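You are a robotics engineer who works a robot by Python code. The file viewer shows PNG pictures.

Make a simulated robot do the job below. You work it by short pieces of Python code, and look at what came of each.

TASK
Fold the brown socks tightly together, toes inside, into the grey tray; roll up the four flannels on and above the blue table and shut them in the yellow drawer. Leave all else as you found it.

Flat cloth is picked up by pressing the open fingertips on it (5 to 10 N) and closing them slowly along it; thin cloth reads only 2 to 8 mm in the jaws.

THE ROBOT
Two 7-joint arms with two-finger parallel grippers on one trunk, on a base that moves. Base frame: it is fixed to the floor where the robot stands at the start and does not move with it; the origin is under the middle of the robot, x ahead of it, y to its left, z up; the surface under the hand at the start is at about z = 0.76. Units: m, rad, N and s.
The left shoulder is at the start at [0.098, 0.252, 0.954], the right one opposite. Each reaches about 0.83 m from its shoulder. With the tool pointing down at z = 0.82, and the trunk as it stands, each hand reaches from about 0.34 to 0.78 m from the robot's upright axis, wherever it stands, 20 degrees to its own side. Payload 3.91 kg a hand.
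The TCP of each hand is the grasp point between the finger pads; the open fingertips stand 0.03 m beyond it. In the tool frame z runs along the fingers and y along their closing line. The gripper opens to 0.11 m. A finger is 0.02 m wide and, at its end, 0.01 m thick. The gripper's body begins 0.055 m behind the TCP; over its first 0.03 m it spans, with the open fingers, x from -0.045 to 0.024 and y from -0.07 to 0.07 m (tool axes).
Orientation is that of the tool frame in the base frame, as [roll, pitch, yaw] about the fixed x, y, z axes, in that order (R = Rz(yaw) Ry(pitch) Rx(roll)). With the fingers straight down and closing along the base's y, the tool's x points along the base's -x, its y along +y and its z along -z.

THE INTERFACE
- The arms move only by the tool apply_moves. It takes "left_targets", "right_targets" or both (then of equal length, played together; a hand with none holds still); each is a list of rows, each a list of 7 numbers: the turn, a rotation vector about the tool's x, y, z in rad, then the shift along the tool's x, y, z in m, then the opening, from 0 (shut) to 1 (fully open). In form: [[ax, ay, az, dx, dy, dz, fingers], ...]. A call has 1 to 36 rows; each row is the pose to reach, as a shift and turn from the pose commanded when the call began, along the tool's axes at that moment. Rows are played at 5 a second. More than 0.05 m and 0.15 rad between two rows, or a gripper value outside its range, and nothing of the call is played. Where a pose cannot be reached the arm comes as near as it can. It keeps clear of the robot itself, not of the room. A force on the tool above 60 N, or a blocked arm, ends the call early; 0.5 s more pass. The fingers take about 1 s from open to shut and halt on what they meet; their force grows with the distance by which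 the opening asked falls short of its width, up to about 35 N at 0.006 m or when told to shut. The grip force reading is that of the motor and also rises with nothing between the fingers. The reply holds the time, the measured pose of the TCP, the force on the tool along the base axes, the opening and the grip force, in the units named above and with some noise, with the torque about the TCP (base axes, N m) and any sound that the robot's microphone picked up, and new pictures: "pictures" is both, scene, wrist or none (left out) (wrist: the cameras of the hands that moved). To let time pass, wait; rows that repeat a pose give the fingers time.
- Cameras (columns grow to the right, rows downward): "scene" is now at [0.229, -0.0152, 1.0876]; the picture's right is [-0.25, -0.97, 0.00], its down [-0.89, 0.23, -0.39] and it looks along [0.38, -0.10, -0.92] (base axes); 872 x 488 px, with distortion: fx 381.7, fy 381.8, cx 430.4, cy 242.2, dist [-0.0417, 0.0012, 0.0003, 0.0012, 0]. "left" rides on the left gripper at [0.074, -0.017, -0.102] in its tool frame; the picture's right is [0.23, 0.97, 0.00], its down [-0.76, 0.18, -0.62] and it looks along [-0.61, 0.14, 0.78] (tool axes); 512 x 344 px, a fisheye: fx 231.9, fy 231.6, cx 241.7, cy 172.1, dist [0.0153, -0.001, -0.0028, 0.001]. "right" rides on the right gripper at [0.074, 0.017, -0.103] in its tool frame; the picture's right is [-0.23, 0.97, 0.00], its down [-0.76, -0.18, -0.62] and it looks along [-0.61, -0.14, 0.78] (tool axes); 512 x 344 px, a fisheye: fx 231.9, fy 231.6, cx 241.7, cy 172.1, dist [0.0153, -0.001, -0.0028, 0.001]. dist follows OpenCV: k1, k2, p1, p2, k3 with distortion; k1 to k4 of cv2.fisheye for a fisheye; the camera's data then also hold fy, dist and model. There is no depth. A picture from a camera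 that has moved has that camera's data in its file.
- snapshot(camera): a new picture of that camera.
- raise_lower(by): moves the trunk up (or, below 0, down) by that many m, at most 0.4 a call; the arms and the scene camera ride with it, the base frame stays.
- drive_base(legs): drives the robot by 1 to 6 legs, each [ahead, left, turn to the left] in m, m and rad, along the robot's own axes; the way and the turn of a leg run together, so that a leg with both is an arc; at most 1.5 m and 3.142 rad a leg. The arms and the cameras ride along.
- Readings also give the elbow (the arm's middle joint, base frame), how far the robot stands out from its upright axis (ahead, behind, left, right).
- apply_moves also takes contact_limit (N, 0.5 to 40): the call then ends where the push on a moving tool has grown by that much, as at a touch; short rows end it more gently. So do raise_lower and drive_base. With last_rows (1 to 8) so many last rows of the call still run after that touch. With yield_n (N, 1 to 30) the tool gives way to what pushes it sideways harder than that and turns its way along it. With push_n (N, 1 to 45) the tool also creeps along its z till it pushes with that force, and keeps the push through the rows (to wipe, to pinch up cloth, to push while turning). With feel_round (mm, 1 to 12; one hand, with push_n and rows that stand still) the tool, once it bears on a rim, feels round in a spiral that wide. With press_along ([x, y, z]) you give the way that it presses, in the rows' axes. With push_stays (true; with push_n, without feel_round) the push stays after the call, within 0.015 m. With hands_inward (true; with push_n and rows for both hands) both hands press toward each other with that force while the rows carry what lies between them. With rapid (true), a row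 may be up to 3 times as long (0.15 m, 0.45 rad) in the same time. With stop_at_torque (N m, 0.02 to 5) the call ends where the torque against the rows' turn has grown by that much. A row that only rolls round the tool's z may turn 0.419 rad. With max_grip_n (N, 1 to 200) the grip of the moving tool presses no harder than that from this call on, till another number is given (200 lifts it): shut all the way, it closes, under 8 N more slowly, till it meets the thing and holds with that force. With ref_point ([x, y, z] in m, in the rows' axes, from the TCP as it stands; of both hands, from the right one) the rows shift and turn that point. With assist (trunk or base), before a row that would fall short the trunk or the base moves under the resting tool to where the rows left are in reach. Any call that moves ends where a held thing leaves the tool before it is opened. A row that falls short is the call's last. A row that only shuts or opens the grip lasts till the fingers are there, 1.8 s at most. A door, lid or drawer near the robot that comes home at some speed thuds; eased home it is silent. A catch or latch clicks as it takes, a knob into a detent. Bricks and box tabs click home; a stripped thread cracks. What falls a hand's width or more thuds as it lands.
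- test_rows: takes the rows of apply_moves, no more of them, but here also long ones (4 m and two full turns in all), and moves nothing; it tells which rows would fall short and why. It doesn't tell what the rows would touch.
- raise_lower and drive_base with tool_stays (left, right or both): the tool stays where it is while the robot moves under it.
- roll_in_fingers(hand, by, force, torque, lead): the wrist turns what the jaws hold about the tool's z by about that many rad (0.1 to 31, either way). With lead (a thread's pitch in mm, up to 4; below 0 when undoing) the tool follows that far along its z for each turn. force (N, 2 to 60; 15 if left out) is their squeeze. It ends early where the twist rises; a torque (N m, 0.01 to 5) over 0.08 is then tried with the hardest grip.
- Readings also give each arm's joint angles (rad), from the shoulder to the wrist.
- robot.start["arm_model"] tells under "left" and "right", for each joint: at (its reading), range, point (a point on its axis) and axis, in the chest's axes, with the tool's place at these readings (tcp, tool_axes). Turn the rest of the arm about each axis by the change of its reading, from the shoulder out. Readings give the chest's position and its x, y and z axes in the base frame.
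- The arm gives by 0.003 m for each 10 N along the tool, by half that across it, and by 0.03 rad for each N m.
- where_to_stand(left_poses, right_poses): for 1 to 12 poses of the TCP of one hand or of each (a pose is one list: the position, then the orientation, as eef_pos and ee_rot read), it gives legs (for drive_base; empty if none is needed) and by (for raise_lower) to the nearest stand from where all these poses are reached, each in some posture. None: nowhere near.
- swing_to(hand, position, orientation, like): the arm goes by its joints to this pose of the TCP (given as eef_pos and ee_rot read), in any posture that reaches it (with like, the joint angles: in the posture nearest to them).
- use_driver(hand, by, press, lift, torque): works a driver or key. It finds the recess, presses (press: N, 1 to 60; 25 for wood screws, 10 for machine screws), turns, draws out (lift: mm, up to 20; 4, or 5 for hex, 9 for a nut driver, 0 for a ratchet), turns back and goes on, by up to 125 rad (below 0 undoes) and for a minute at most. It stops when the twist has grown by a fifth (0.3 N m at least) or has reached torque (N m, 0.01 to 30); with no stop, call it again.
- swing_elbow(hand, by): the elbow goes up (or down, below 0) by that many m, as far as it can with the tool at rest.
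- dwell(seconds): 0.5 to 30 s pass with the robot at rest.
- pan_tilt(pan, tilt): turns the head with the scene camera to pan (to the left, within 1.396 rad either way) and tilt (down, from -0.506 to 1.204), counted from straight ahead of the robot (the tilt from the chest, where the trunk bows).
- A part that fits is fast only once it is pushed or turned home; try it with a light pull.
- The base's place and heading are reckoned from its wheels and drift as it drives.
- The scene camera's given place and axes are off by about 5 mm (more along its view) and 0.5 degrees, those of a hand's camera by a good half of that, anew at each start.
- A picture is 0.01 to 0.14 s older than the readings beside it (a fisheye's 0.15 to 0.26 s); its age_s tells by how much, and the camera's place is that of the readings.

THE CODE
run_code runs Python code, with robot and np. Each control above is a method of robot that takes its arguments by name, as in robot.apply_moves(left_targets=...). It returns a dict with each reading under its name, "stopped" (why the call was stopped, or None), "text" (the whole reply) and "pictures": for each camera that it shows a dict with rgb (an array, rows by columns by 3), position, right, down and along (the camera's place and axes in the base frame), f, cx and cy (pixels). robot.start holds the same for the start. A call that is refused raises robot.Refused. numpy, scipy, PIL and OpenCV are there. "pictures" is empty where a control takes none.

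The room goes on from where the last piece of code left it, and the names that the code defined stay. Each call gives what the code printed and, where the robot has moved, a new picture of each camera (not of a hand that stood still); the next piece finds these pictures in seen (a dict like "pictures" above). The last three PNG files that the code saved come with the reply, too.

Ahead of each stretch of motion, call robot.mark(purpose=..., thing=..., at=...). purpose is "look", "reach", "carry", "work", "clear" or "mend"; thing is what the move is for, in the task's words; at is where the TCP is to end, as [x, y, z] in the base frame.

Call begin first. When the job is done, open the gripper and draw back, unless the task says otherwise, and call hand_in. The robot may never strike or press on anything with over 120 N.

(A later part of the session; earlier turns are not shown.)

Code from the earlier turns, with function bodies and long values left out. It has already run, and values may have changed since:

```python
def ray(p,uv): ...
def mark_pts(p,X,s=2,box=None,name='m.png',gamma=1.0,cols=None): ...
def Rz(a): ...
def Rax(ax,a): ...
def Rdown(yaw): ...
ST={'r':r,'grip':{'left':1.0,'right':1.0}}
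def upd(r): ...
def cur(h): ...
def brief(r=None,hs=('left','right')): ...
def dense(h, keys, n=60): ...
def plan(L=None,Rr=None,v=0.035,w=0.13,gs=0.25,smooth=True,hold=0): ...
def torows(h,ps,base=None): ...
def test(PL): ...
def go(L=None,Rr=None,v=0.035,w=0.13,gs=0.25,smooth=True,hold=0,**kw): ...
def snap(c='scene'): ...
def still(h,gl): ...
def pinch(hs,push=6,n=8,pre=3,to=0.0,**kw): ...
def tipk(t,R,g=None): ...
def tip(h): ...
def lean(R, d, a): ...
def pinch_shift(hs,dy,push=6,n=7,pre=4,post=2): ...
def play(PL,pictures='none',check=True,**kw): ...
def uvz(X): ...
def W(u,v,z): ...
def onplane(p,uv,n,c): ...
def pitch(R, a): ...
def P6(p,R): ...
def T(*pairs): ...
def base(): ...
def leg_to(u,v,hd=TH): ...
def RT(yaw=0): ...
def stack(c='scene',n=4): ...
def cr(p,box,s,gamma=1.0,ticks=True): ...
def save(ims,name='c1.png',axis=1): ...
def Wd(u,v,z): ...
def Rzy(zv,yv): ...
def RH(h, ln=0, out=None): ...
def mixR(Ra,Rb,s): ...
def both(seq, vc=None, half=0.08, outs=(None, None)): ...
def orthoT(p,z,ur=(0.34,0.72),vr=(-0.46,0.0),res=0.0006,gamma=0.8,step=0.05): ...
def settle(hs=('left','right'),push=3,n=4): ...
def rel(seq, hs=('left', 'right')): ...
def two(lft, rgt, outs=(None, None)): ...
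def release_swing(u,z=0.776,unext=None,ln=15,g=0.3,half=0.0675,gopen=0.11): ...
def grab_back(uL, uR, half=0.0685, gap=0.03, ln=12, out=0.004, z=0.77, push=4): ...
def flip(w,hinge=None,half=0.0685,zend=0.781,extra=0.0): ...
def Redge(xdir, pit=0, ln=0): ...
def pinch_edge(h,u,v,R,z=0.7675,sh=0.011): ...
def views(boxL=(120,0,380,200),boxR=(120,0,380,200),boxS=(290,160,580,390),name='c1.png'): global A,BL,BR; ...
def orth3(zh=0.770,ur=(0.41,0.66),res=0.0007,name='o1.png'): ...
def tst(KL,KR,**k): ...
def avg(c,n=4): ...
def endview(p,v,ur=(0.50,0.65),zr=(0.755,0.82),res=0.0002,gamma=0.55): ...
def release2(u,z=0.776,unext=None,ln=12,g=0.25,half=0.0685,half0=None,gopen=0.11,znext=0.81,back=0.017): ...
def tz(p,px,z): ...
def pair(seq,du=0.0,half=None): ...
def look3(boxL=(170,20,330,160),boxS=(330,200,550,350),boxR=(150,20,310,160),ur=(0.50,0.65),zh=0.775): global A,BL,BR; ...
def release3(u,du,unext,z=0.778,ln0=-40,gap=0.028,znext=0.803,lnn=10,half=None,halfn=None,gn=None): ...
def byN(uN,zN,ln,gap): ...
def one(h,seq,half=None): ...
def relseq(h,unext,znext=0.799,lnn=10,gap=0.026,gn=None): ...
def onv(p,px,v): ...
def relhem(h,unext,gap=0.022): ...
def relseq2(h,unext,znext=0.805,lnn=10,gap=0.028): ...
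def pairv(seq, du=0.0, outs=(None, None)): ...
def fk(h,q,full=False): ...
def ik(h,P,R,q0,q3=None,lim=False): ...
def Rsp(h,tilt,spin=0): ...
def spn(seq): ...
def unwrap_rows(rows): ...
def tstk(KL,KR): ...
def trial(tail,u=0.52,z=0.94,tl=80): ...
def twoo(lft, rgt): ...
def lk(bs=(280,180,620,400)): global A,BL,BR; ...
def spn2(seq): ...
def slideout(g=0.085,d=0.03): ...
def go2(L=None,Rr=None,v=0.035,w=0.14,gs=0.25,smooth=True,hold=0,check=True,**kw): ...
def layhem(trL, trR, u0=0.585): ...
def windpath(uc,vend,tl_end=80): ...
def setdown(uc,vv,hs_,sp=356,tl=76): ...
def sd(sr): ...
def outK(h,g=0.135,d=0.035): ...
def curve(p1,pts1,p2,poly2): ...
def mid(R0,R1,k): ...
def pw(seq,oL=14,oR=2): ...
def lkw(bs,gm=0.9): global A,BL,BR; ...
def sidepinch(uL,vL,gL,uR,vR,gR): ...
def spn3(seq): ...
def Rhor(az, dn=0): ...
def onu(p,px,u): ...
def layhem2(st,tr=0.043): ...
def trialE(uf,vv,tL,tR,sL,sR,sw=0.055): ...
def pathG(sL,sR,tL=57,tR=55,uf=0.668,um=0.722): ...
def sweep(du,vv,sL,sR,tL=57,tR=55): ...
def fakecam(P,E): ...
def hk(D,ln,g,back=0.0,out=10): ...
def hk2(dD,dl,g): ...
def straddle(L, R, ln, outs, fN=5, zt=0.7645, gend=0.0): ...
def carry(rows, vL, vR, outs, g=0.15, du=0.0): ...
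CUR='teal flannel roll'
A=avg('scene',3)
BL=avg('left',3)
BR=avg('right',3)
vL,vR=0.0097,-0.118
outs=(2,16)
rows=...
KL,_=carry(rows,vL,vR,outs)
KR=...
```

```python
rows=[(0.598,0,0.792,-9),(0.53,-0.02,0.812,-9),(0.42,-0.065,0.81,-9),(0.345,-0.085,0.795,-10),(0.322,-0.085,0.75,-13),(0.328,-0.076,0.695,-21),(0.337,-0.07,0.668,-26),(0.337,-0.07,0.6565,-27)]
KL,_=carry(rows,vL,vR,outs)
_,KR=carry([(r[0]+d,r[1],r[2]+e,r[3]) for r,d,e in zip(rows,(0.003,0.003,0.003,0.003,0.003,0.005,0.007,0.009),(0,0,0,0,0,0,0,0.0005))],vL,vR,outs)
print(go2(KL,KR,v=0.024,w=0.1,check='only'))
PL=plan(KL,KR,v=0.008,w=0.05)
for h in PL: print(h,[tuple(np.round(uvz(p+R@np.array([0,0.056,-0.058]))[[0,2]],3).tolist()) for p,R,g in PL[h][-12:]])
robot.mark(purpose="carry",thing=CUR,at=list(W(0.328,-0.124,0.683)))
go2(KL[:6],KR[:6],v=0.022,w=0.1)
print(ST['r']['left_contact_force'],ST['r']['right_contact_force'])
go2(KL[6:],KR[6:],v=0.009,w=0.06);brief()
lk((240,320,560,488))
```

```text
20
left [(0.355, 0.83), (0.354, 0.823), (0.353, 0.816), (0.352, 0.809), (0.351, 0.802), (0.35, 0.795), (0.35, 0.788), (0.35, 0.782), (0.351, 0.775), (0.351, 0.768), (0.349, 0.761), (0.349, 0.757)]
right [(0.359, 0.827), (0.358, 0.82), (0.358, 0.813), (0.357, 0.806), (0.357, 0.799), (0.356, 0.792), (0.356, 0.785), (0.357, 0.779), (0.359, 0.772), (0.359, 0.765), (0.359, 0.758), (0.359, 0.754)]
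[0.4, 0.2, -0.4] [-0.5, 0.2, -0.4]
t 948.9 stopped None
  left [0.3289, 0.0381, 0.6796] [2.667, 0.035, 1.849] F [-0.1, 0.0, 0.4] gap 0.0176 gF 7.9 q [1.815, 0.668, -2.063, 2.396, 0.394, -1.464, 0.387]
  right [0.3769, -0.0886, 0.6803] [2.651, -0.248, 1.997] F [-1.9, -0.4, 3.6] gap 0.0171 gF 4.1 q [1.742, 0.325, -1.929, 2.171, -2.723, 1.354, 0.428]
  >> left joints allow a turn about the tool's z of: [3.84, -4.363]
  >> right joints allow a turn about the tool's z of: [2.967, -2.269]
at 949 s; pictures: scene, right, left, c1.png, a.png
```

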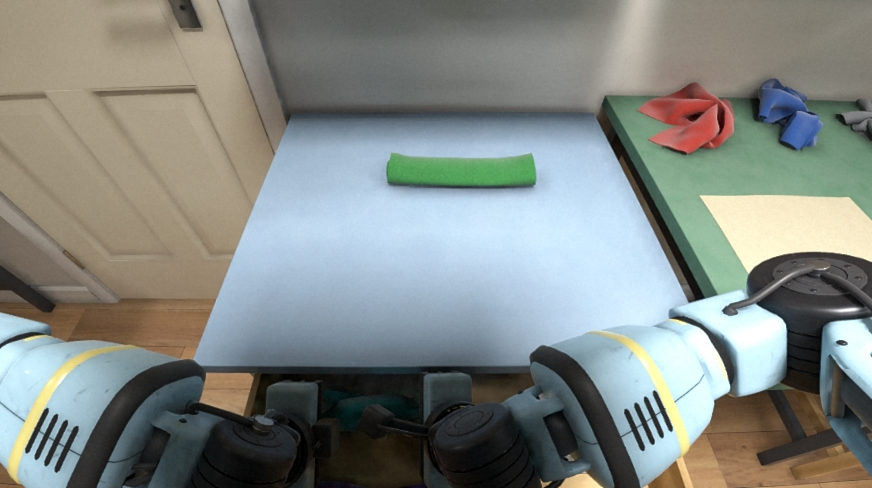

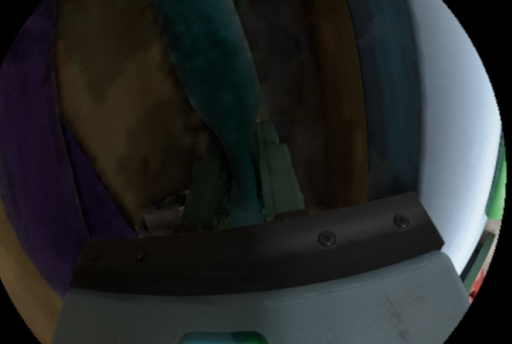

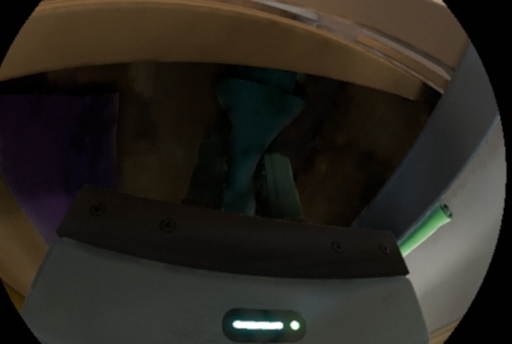

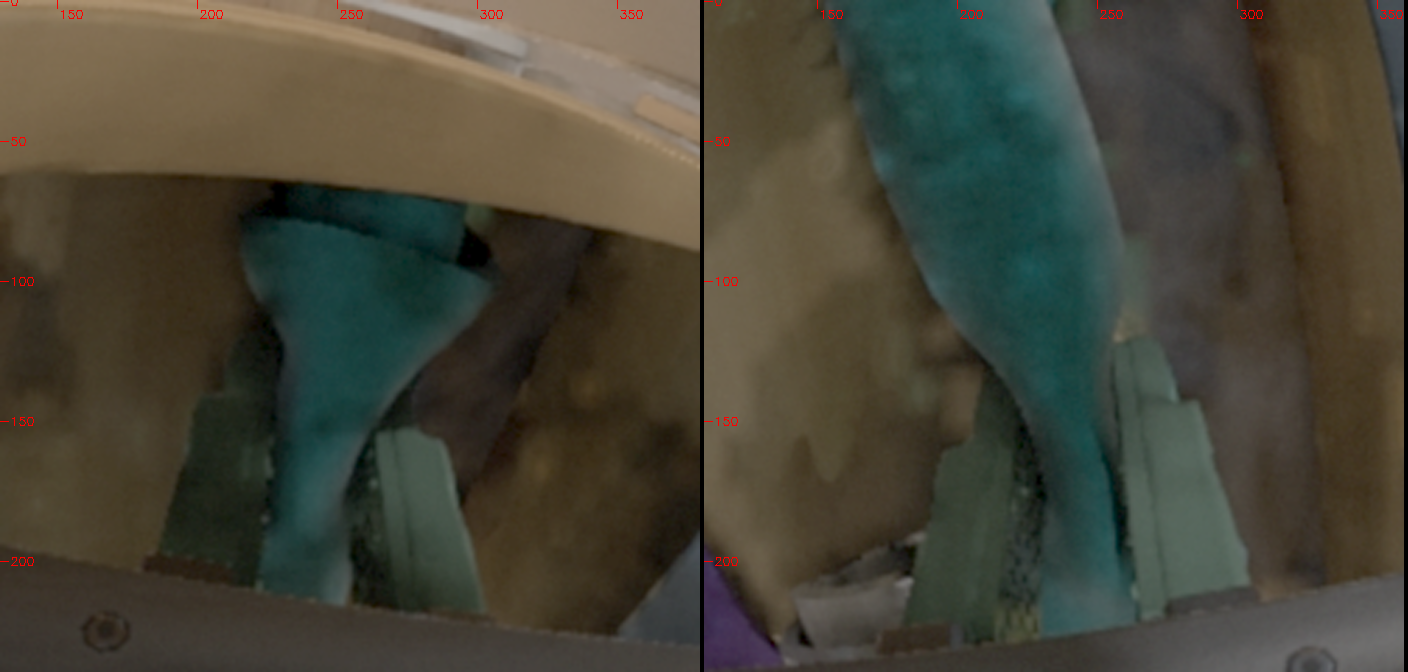

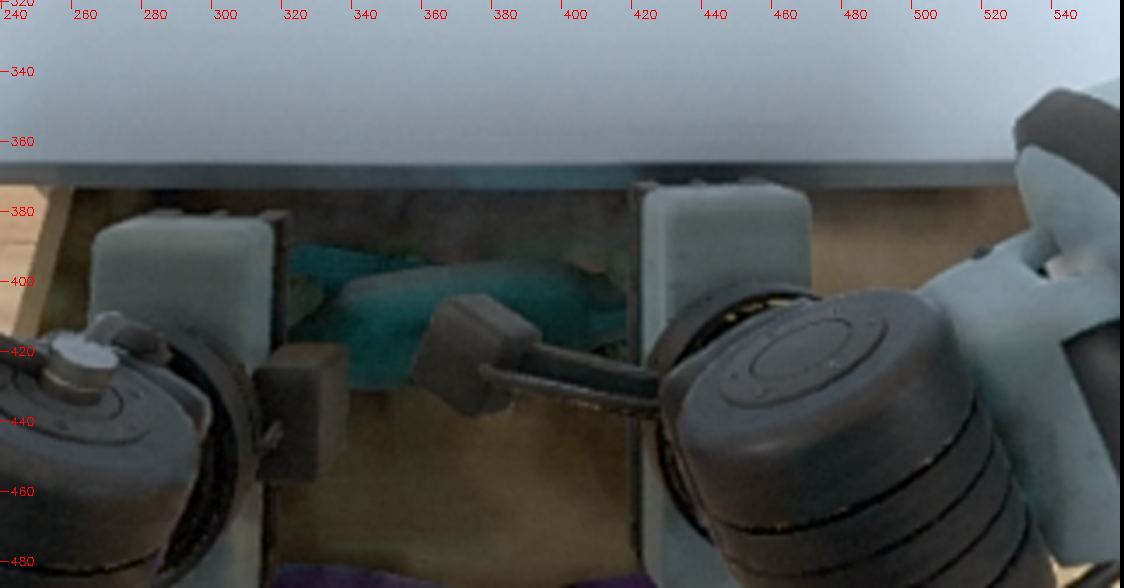

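```python
KL,_=carry([(0.337,-0.07,0.6575,-27,0.15),(0.335,-0.07,0.662,-25,0.38),(0.333,-0.07,0.667,-23,0.60),(0.316,-0.078,0.697,-20,0.61),(0.303,-0.10,0.742,-13,0.62)],vL,vR,outs)
_,KR=carry([(0.345,-0.07,0.6595,-27,0.15),(0.342,-0.069,0.6635,-26,0.38),(0.338,-0.068,0.6685,-25,0.58),(0.316,-0.074,0.70,-21,0.58),(0.303,-0.10,0.742,-13,0.60)],vL,vR,outs)
KL2=[tipk(W(0.318,-0.115,0.795),RH('left',-9,5),0.65),tipk(W(0.47,-0.16,0.83),RH('left',-11,12),0.7),tipk(W(0.62,-0.185,0.825),RH('left',-14,15),0.72),tipk(W(0.675,-0.187,0.812),RH('left',-14,15),0.72)]
KR2=[tipk(W(0.318,-0.245,0.795),RH('right',-9,14),0.65),tipk(W(0.47,-0.295,0.83),RH('right',-11,8),0.7),tipk(W(0.62,-0.32,0.825),RH('right',-14,5),0.72),tipk(W(0.675,-0.322,0.812),RH('right',-14,5),0.72)]
print(go2(KL+KL2+[tipk(W(0.70,-0.187,0.768),RH('left',-13,15),0.7)],KR+KR2+[tipk(W(0.70,-0.322,0.768),RH('right',-13,5),0.7)],check='only'))
robot.mark(purpose="clear",thing=CUR,at=list(W(0.303,-0.154,0.772)))
go2(KL,KR,v=0.016,gs=0.06,w=0.1);brief()
BL1=avg('left',6);BR1=avg('right',6)
save([cr(BL1,(150,0,380,220),3,0.45),cr(BR1,(130,0,380,220),3,0.45)],'b.png')
CUR='green flannel roll'
robot.mark(purpose="reach",thing=CUR,at=list(W(0.69,-0.255,0.797)))
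go2(KL2,KR2,v=0.035);brief()
A=avg('scene',5);BL=avg('left',3);BR=avg('right',3)
save([cr(A,(220,360,700,488),2.8,0.55)],'a.png')
ur=(0.62,0.80);vr=(-0.42,-0.09)
save([orthoT(BL,0.777,ur,vr,0.0005,0.7,0.02),orthoT(BR,0.777,ur,vr,0.0005,0.7,0.02)],'o1.png')
```

```text
20
t 952.6 stopped None
  left [0.31, 0.001, 0.7671] [2.911, 0.028, 1.859] F [0.2, -0.2, -0.2] gap 0.0666 gF 0.2 q [1.983, 0.593, -1.812, 2.503, 0.99, -1.546, 0.38]
  right [0.3512, -0.1281, 0.7655] [2.906, -0.273, 1.932] F [-0.4, -0.1, 0.1] gap 0.0641 gF 0.0 q [1.88, 0.445, -1.73, 2.395, -2.255, 1.396, 0.391]
  >> left joints allow a turn about the tool's z of: [4.014, -2.967]
  >> right joints allow a turn about the tool's z of: [3.316, -4.363]
t 955.8 stopped None
  left [0.692, 0.0235, 0.8356] [2.894, 0.253, 1.803] F [0.3, 0.1, -0.2] gap 0.0776 gF 0.0 q [2.054, 0.129, -1.468, 0.902, 1.464, -1.23, -0.838]
  right [0.7345, -0.1151, 0.8361] [2.903, -0.084, 1.89] F [-0.1, 0.3, 0.0] gap 0.077 gF 0.0 q [2.094, 0.298, -1.539, 1.035, -1.723, 1.321, -0.836]
  >> left joints allow a turn about the tool's z of: [2.094, -3.84]
  >> right joints allow a turn about the tool's z of: [3.84, -2.094]
at 956 s; pictures: scene, right, left, b.png, a.png, o1.png
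```

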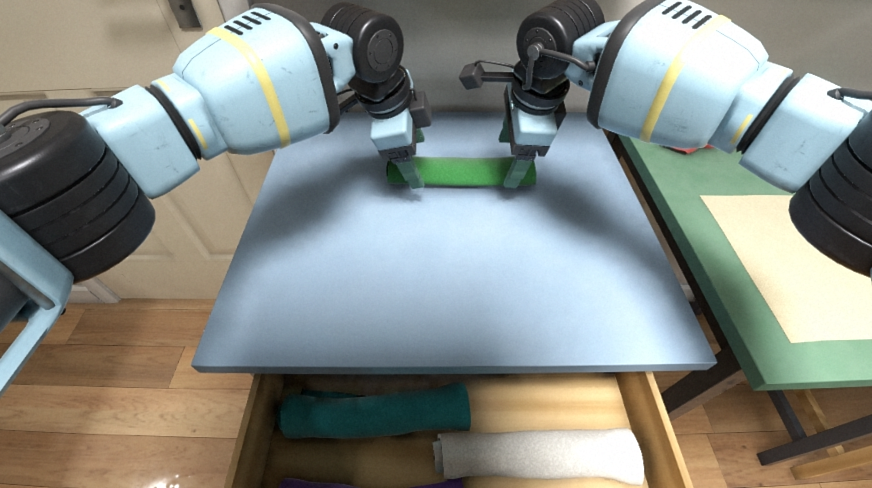

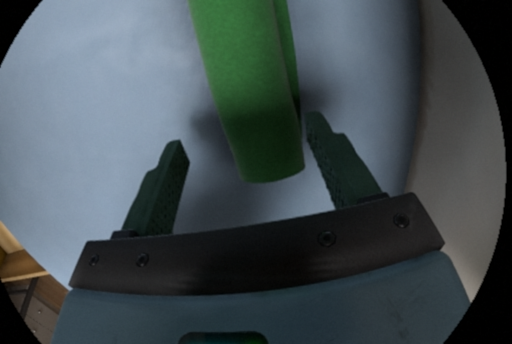

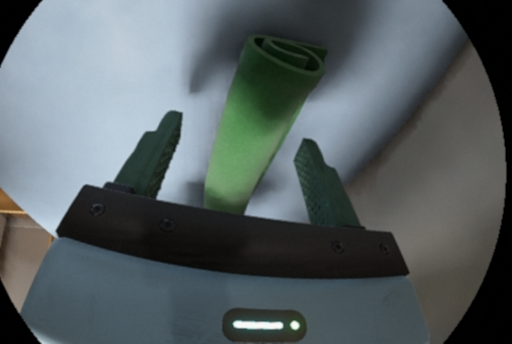

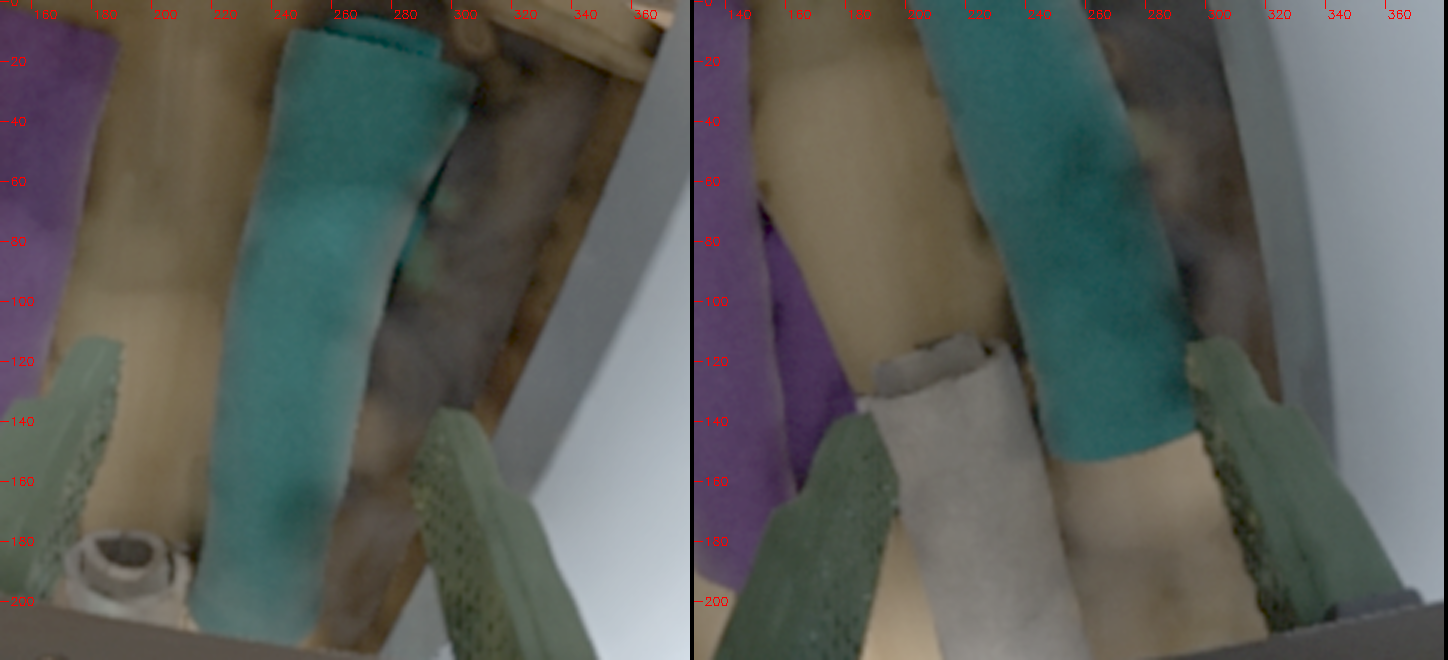

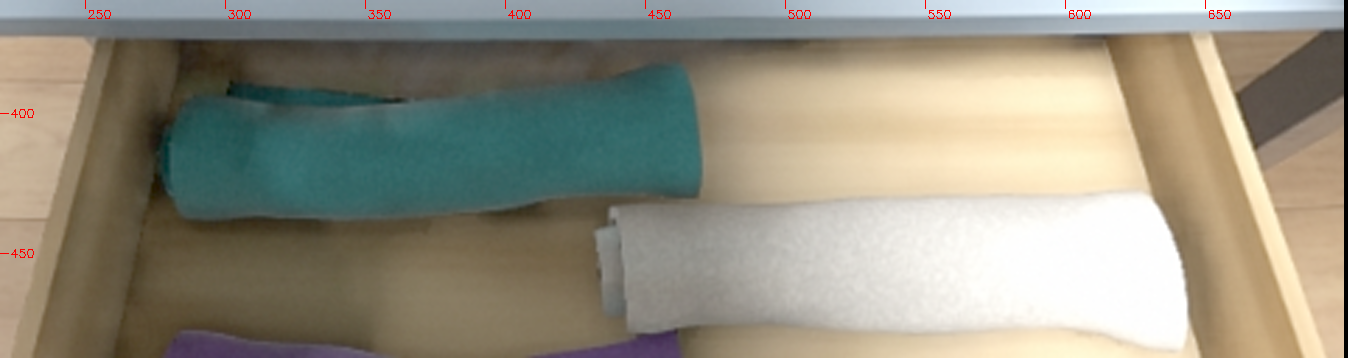

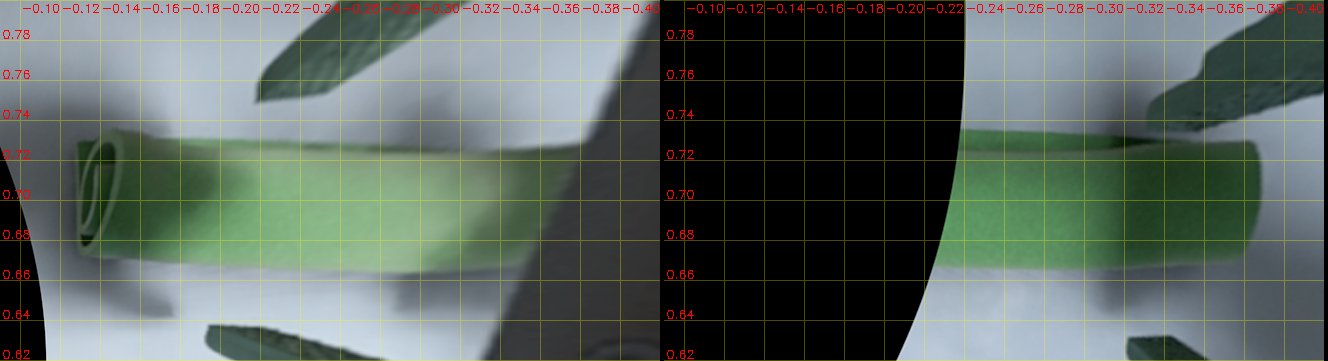

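```python
BL=avg('left',10)
save([cr(BL,(240,25,340,95),12,0.45)],'c1.png')
save([endview(BL,-0.131,ur=(0.655,0.755),zr=(0.755,0.81),res=0.0001,gamma=0.45)],'a.png')
```

```text
at 956 s; pictures: c1.png, a.png
```

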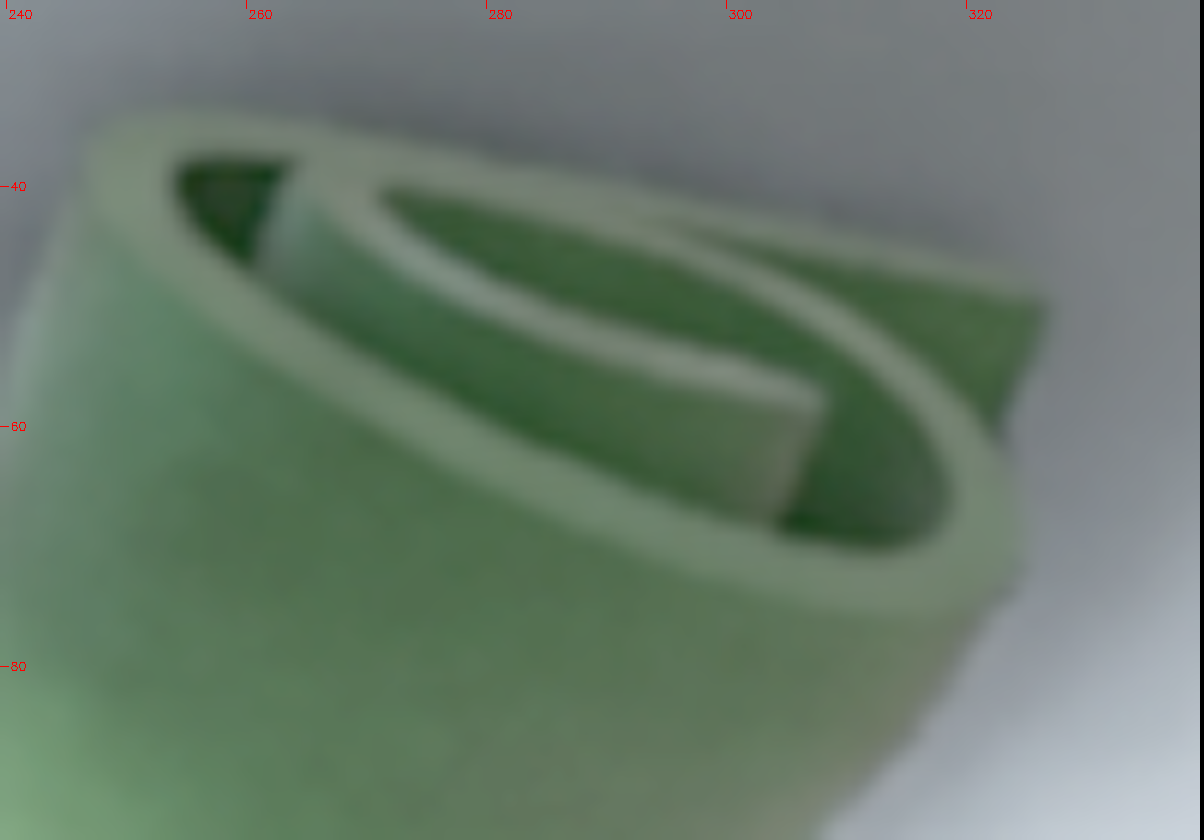

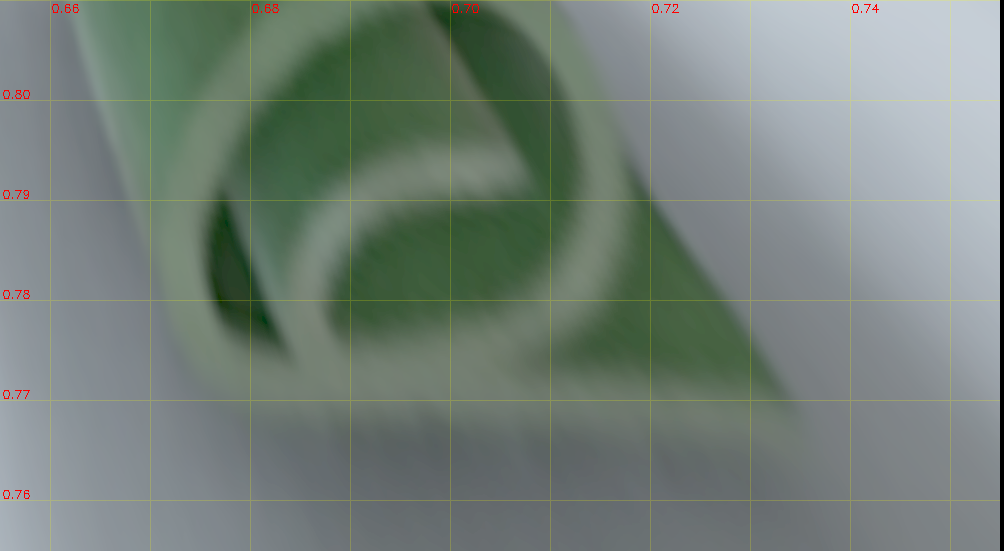

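```python
K=straddle((0.699,-0.194,0.078),(0.698,-0.322,0.078),-13,(15,5),zt=0.766)
try: go2(K['left'][2:],K['right'][2:],v=0.014,gs=0.06,hold=1);brief()
except RuntimeError as e: print(e)
lk((340,100,600,240))
```

```text
down [0.4, 0.0, 0.4] [-0.2, 0.0, 0.1]
t 959.9 stopped None
  left [0.7185, 0.0226, 0.7958] [2.904, 0.256, 1.806] F [1.2, -0.6, 3.1] gap 0.0179 gF 9.8 q [1.998, -0.049, -1.429, 0.525, 1.475, -1.182, -1.052]
  right [0.7563, -0.1072, 0.7947] [2.913, -0.087, 1.888] F [-0.2, 1.3, 2.8] gap 0.0168 gF 5.8 q [2.032, 0.188, -1.539, 0.791, -1.717, 1.257, -0.97]
  >> left joints allow a turn about the tool's z of: [1.92, -4.014]
  >> right joints allow a turn about the tool's z of: [4.014, -1.92]
at 960 s; pictures: scene, right, left, c1.png, a.png
```

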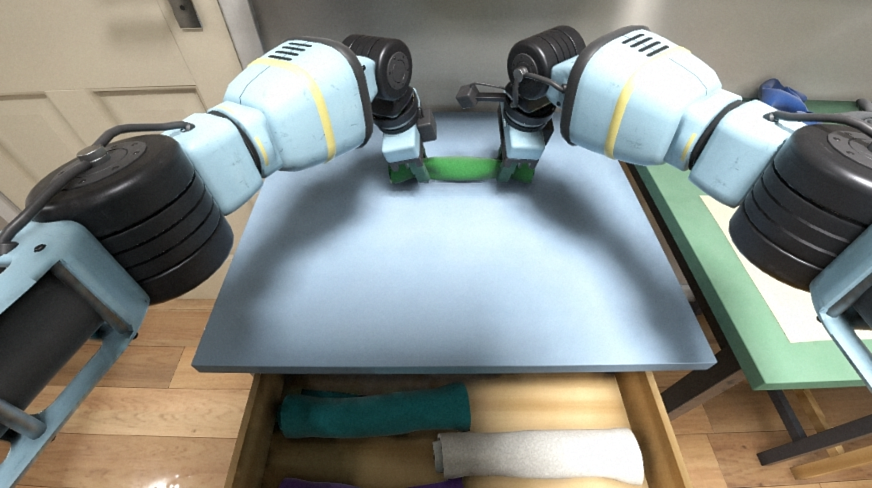

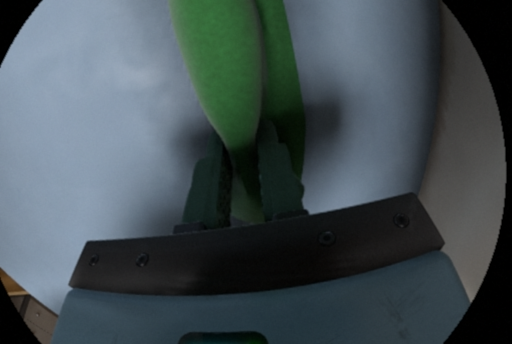

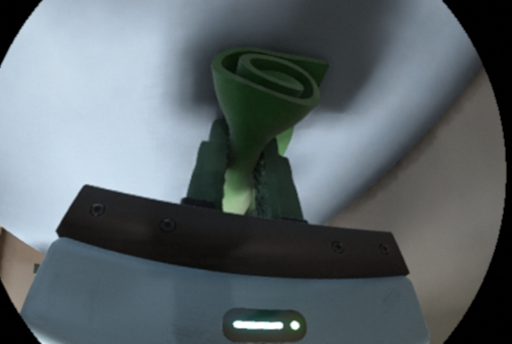

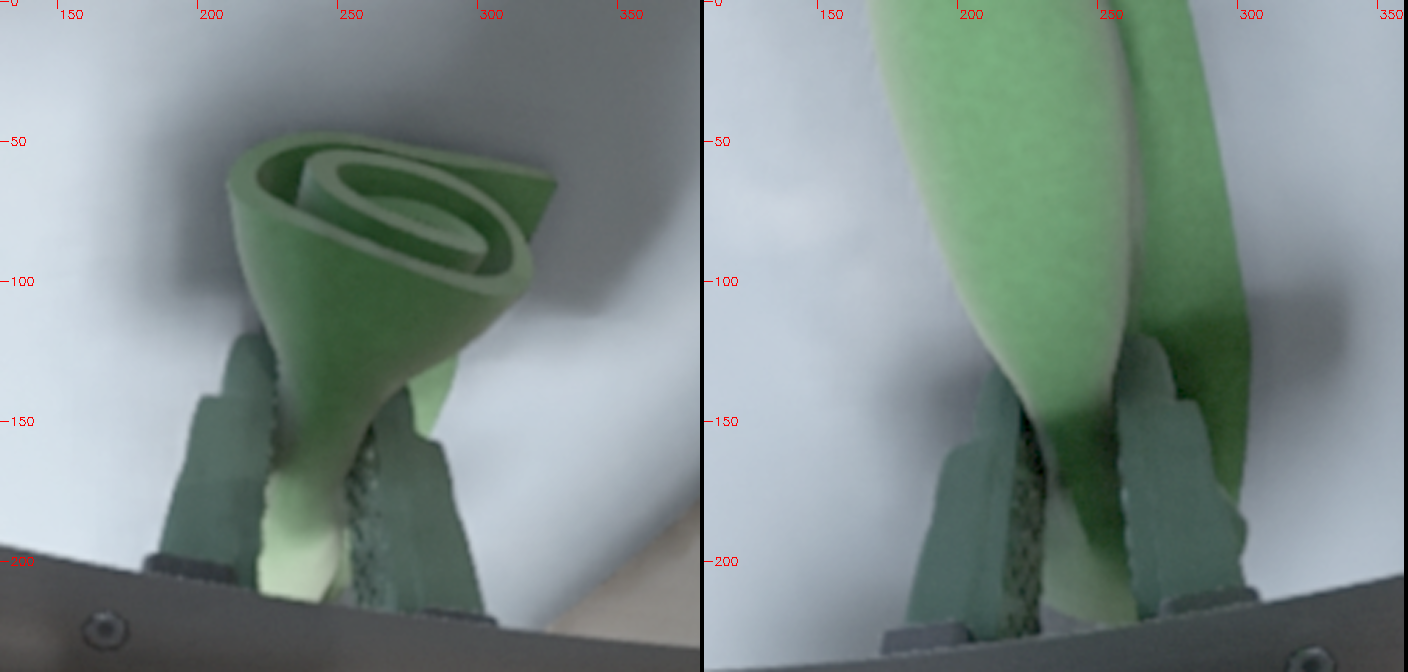

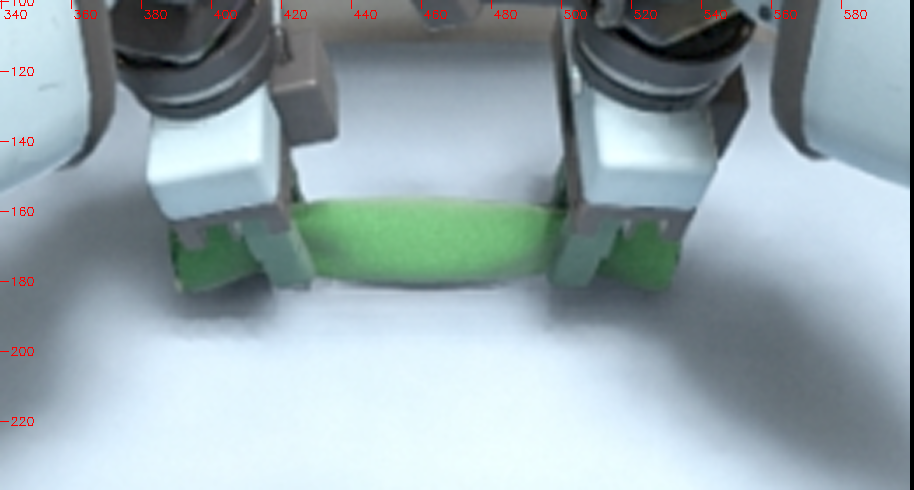

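```python
vL,vR=-0.194,-0.322;outs=(15,5)
KL,KR=carry([(0.692,0,0.795,-13),(0.63,-0.03,0.83,-10),(0.56,-0.06,0.835,-5)],vL,vR,outs)
robot.mark(purpose="carry",thing=CUR,at=list(W(0.175,-0.343,0.683)))
go2(KL,KR,v=0.024,w=0.1)
r=upd(robot.drive_base(legs=[leg_to(-0.19,-0.19)]));brief();print(uvz(base()[0]),np.degrees(base()[1]),uvz(tip('left')),uvz(tip('right')))
A=avg('scene',4);BL=avg('left',4);BR=avg('right',4)
save([cr(BL,(130,0,380,240),2.8,0.6),cr(BR,(110,0,360,240),2.8,0.6)],'c1.png')
save([orthoT(A,0.666,(0.08,0.42),(-0.52,0.05),0.0005,0.8,0.02)],'o1.png')
```

```text
t 960.8 stopped stopped in row 3 (right hand): the held thing left the tool; the commanded pose is now the measured one
  left [0.7059, 0.0196, 0.824] [2.916, 0.246, 1.814] F [0.6, -1.4, -0.5] gap 0.0179 gF 6.1 q [2.056, 0.031, -1.491, 0.709, 1.517, -1.223, -0.932]
  right [0.7465, -0.1122, 0.8261] [2.922, -0.077, 1.888] F [-0.5, 1.4, -0.2] gap 0.016 gF 3.2 q [2.08, 0.237, -1.534, 0.899, -1.707, 1.321, -0.916]
  >> left joints allow a turn about the tool's z of: [1.92, -3.84]
  >> right joints allow a turn about the tool's z of: [3.84, -2.094]
  >> stopped in row 3 (right hand): the held thing left the tool; the commanded pose is now the measured one
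Traceback (most recent call last):
  File "code317", line 4, in <module>
    go2(KL,KR,v=0.024,w=0.1)
    ~~~^^^^^^^^^^^^^^^^^^^^^
  File "code202", line 12, in go2
    if r['stopped']: brief(); raise RuntimeError('stopped')
                              ^^^^^^^^^^^^^^^^^^^^^^^^^^^^^
RuntimeError: stopped
at 961 s; pictures: scene, right, left
```

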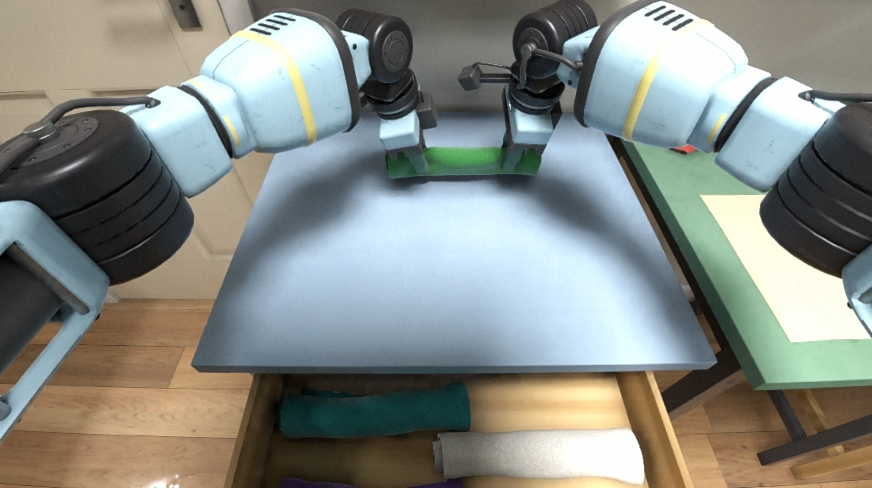

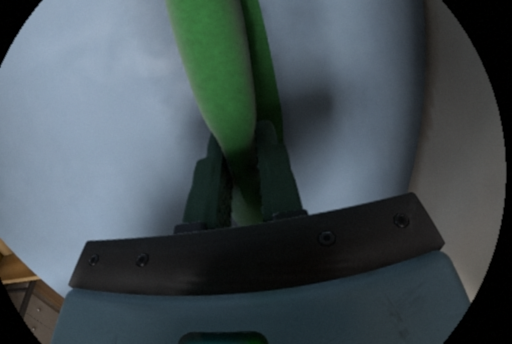

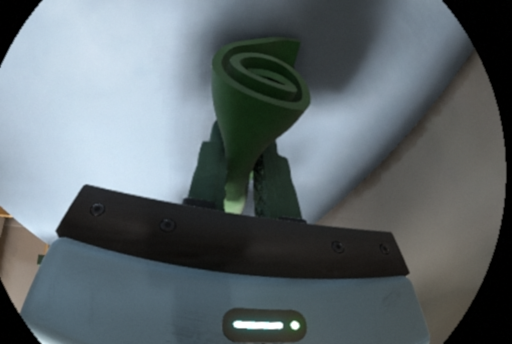

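```python
print(uvz(tip('left')),uvz(tip('right')))
gG=0.112
KL,KR=carry([(0.685,-0.002,0.803,-13),(0.63,-0.03,0.832,-10),(0.56,-0.06,0.835,-5)],vL,vR,outs,g=gG)
robot.mark(purpose="carry",thing=CUR,at=list(W(0.175,-0.343,0.683)))
ST['grip']['left']=ST['grip']['right']=gG
upd(robot.apply_moves(left_targets=still('left',[gG]),right_targets=still('right',[gG])));brief()
go2(KL[1:],KR[1:],v=0.024,w=0.1)
r=upd(robot.drive_base(legs=[leg_to(-0.19,-0.19)]));brief();print(uvz(base()[0]),np.degrees(base()[1]),uvz(tip('left')),uvz(tip('right')))
A=avg('scene',4);BL=avg('left',4);BR=avg('right',4)
save([cr(BL,(130,0,380,240),2.8,0.6),cr(BR,(110,0,360,240),2.8,0.6)],'c1.png')
save([orthoT(A,0.666,(0.08,0.42),(-0.52,0.05),0.0005,0.8,0.02)],'o1.png')
```

```text
[ 0.6863 -0.1941  0.7994] [ 0.6867 -0.3235  0.8008]
t 961.4 stopped None
  left [0.7067, 0.0193, 0.8236] [2.918, 0.248, 1.814] F [0.6, -0.7, -0.4] gap 0.014 gF 9.4 q [2.056, 0.03, -1.489, 0.707, 1.517, -1.222, -0.932]
  right [0.7473, -0.1121, 0.8251] [2.923, -0.081, 1.888] F [-0.4, 0.7, 0.0] gap 0.0134 gF 8.0 q [2.08, 0.237, -1.534, 0.897, -1.707, 1.321, -0.918]
  >> left joints allow a turn about the tool's z of: [1.92, -3.84]
  >> right joints allow a turn about the tool's z of: [3.84, -2.094]
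t 965.1 stopped None
  left [0.4492, -0.1056, 0.8601] [3.048, 0.26, 1.846] F [0.1, 0.0, -0.6] gap 0.014 gF 10.0 q [2.096, 0.15, -1.487, 1.288, 1.525, -1.354, -0.445]
  right [0.4896, -0.2371, 0.8619] [3.054, -0.084, 1.879] F [0.0, 0.2, -0.4] gap 0.0134 gF 7.7 q [2.119, 0.637, -1.501, 1.578, -1.618, 1.501, -0.642]
[-0.1852 -0.1926  0.    ] 16.902254956359286 [ 0.401  -0.239   0.8351] [ 0.4011 -0.3677  0.8361]
at 966 s; pictures: scene, right, left, c1.png, o1.png
```

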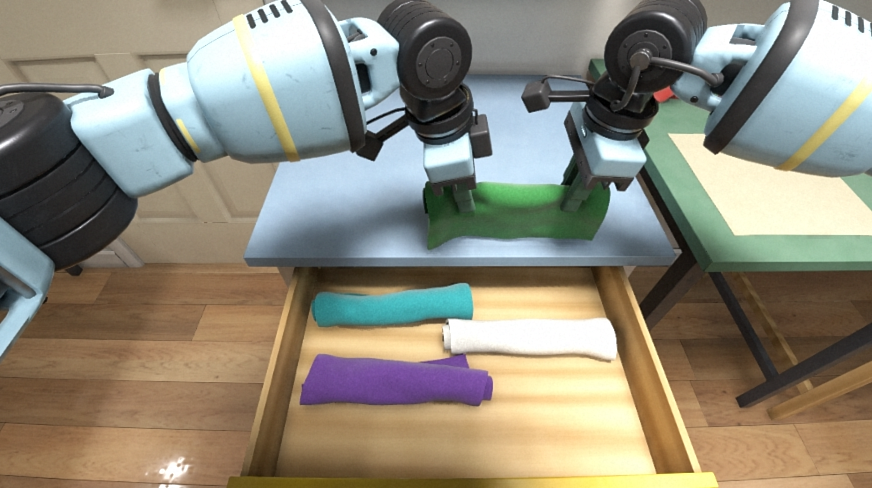

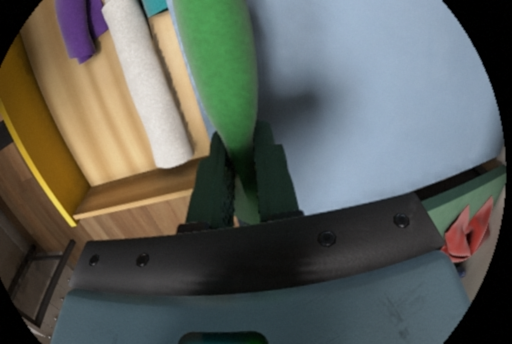

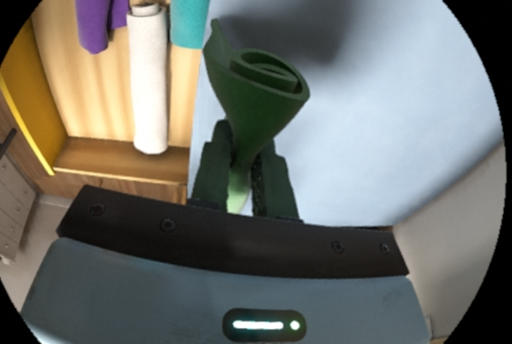

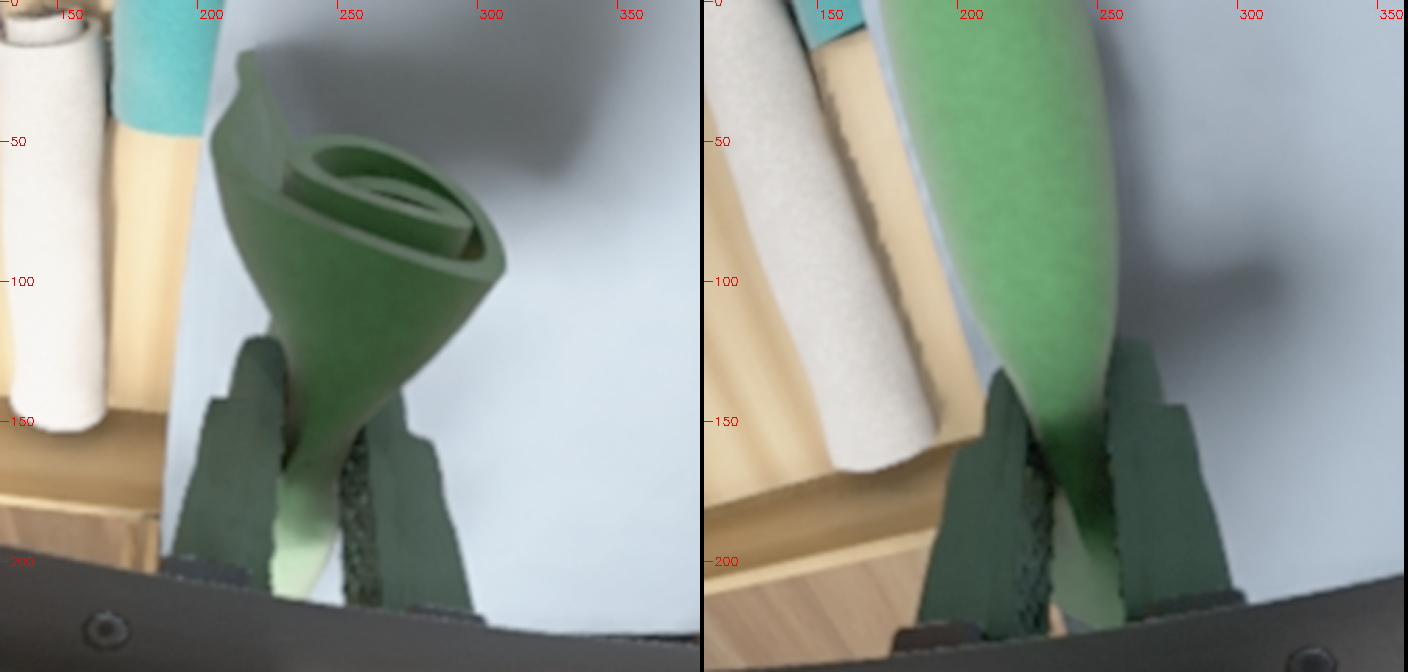

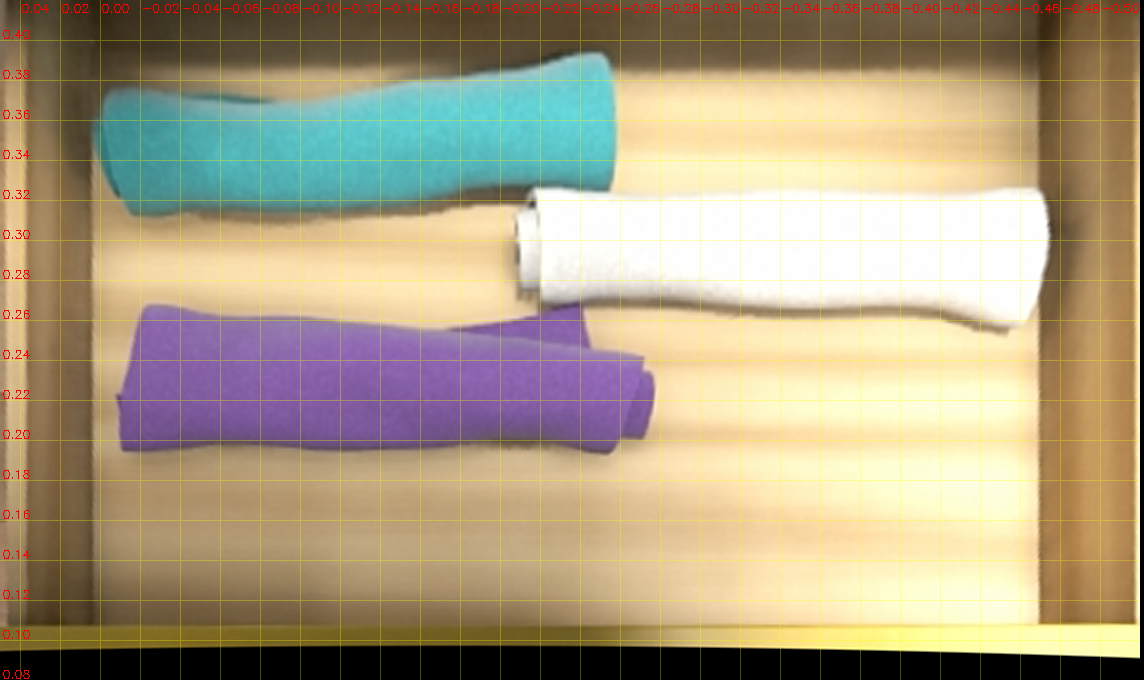

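```python
print('tail L',T((BL,(217,19)),(A,(428,248))))
print(onu(A,(592,239),0.395),onu(A,(520,238),0.395),onu(A,(460,238),0.395),onu(A,(428,248),0.385))
print('front inner top',tz(A,(470,477),0.741),tz(BL,(20,105),0.735),tz(BR,(25,130),0.735))
print('floor corner',T((BL,(68,137)),(BR,(90,188))))
print('purple',tz(BL,(80,42),0.66),tz(BL,(97,54),0.66),tz(BR,(80,63),0.66),tz(BR,(68,50),0.66))
save([cr(A,(410,170,630,260),5,0.7)],'a.png');save([cr(BL,(0,0,200,210),3.3,0.8),cr(BR,(0,0,200,230),3.3,0.8)],'c1.png')
```

```text
tail L (array([ 0.3747, -0.1847,  0.7803]), [array([0.7, 3.7]), array([-1.7,  0.8])])
[ 0.395  -0.428   0.7772] [ 0.395  -0.3211  0.7797] [ 0.395  -0.2335  0.78  ] [ 0.385  -0.187   0.7694]
front inner top [ 0.0982 -0.2311  0.741 ] [ 0.1133 -0.312   0.735 ] [ 0.1138 -0.3113  0.735 ]
floor corner (array([ 0.0989, -0.4683,  0.6529]), [array([-1.1,  0.7]), array([ 1.1, -0.8])])
purple [ 0.191 -0.26   0.66 ] [ 0.2158 -0.2792  0.66  ] [ 0.1989 -0.2636  0.66  ] [ 0.1861 -0.2361  0.66  ]
at 966 s; pictures: a.png, c1.png
```

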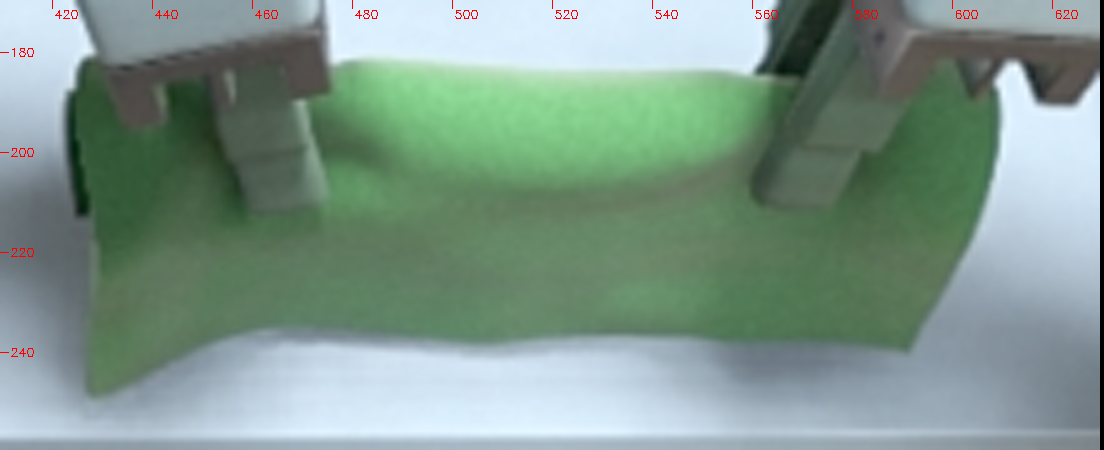

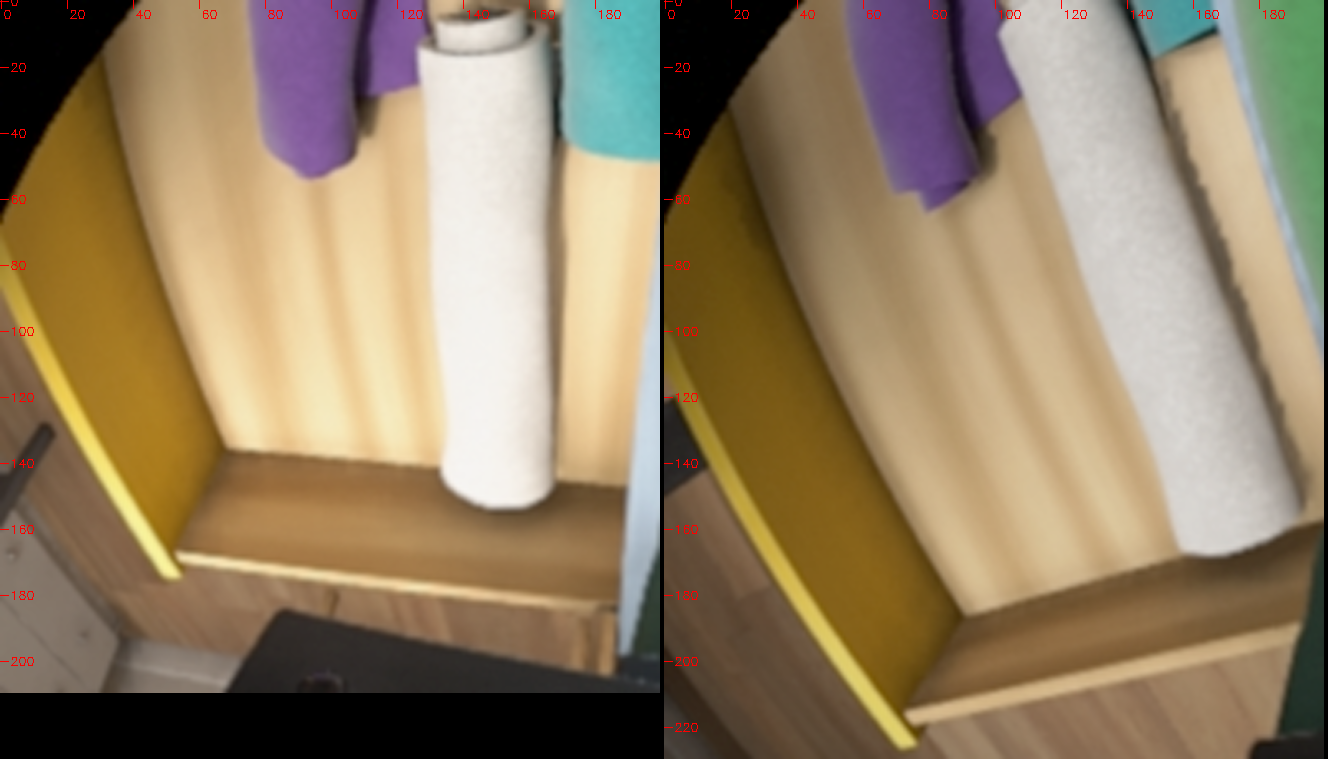

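```python
vL,vR=-0.275,-0.404
rows=[(0.33,0.02,0.832,-5),(0.24,0.004,0.80,-5),(0.20,0,0.745,-6),(0.197,0,0.706,-6),(0.186,0,0.693,-5),(0.168,0,0.678,2),(0.155,0,0.665,11),(0.149,0,0.6575,18)]
KL,_=carry(rows,vL,vR,outs,g=gG)
_,KR=carry([(r[0]+d,)+r[1:] for r,d in zip(rows,(0.002,0.006,0.01,0.01,0.01,0.01,0.011,0.012))],vL,vR,outs,g=gG)
print(go2(KL,KR,v=0.024,w=0.1,check='only'))
robot.mark(purpose="carry",thing=CUR,at=list(W(0.164,-0.34,0.686)))
go2(KL[:4],KR[:4],v=0.024,w=0.1)
BL1=avg('left',2)
go2(KL[4:6],KR[4:6],v=0.009,w=0.07);brief()
lk((380,330,720,488));save([cr(BL1,(130,0,380,240),2.8,0.6)],'b.png')
```

```text
18
t 971.2 stopped None
  left [0.2403, -0.2068, 0.7034] [-3.108, 0.26, 1.873] F [0.1, 0.2, -0.3] gap 0.014 gF 9.4 q [1.833, 0.154, -1.751, 1.868, 1.178, -1.192, 0.202]
  right [0.2901, -0.3364, 0.7033] [-3.112, -0.091, 1.861] F [0.1, -0.2, -0.3] gap 0.0134 gF 7.9 q [1.794, 0.998, -1.705, 2.253, -1.95, 1.285, -0.267]
  >> left joints allow a turn about the tool's z of: [3.316, -3.665]
  >> right joints allow a turn about the tool's z of: [3.316, -2.793]
at 971 s; pictures: scene, right, left, c1.png, a.png, b.png
```

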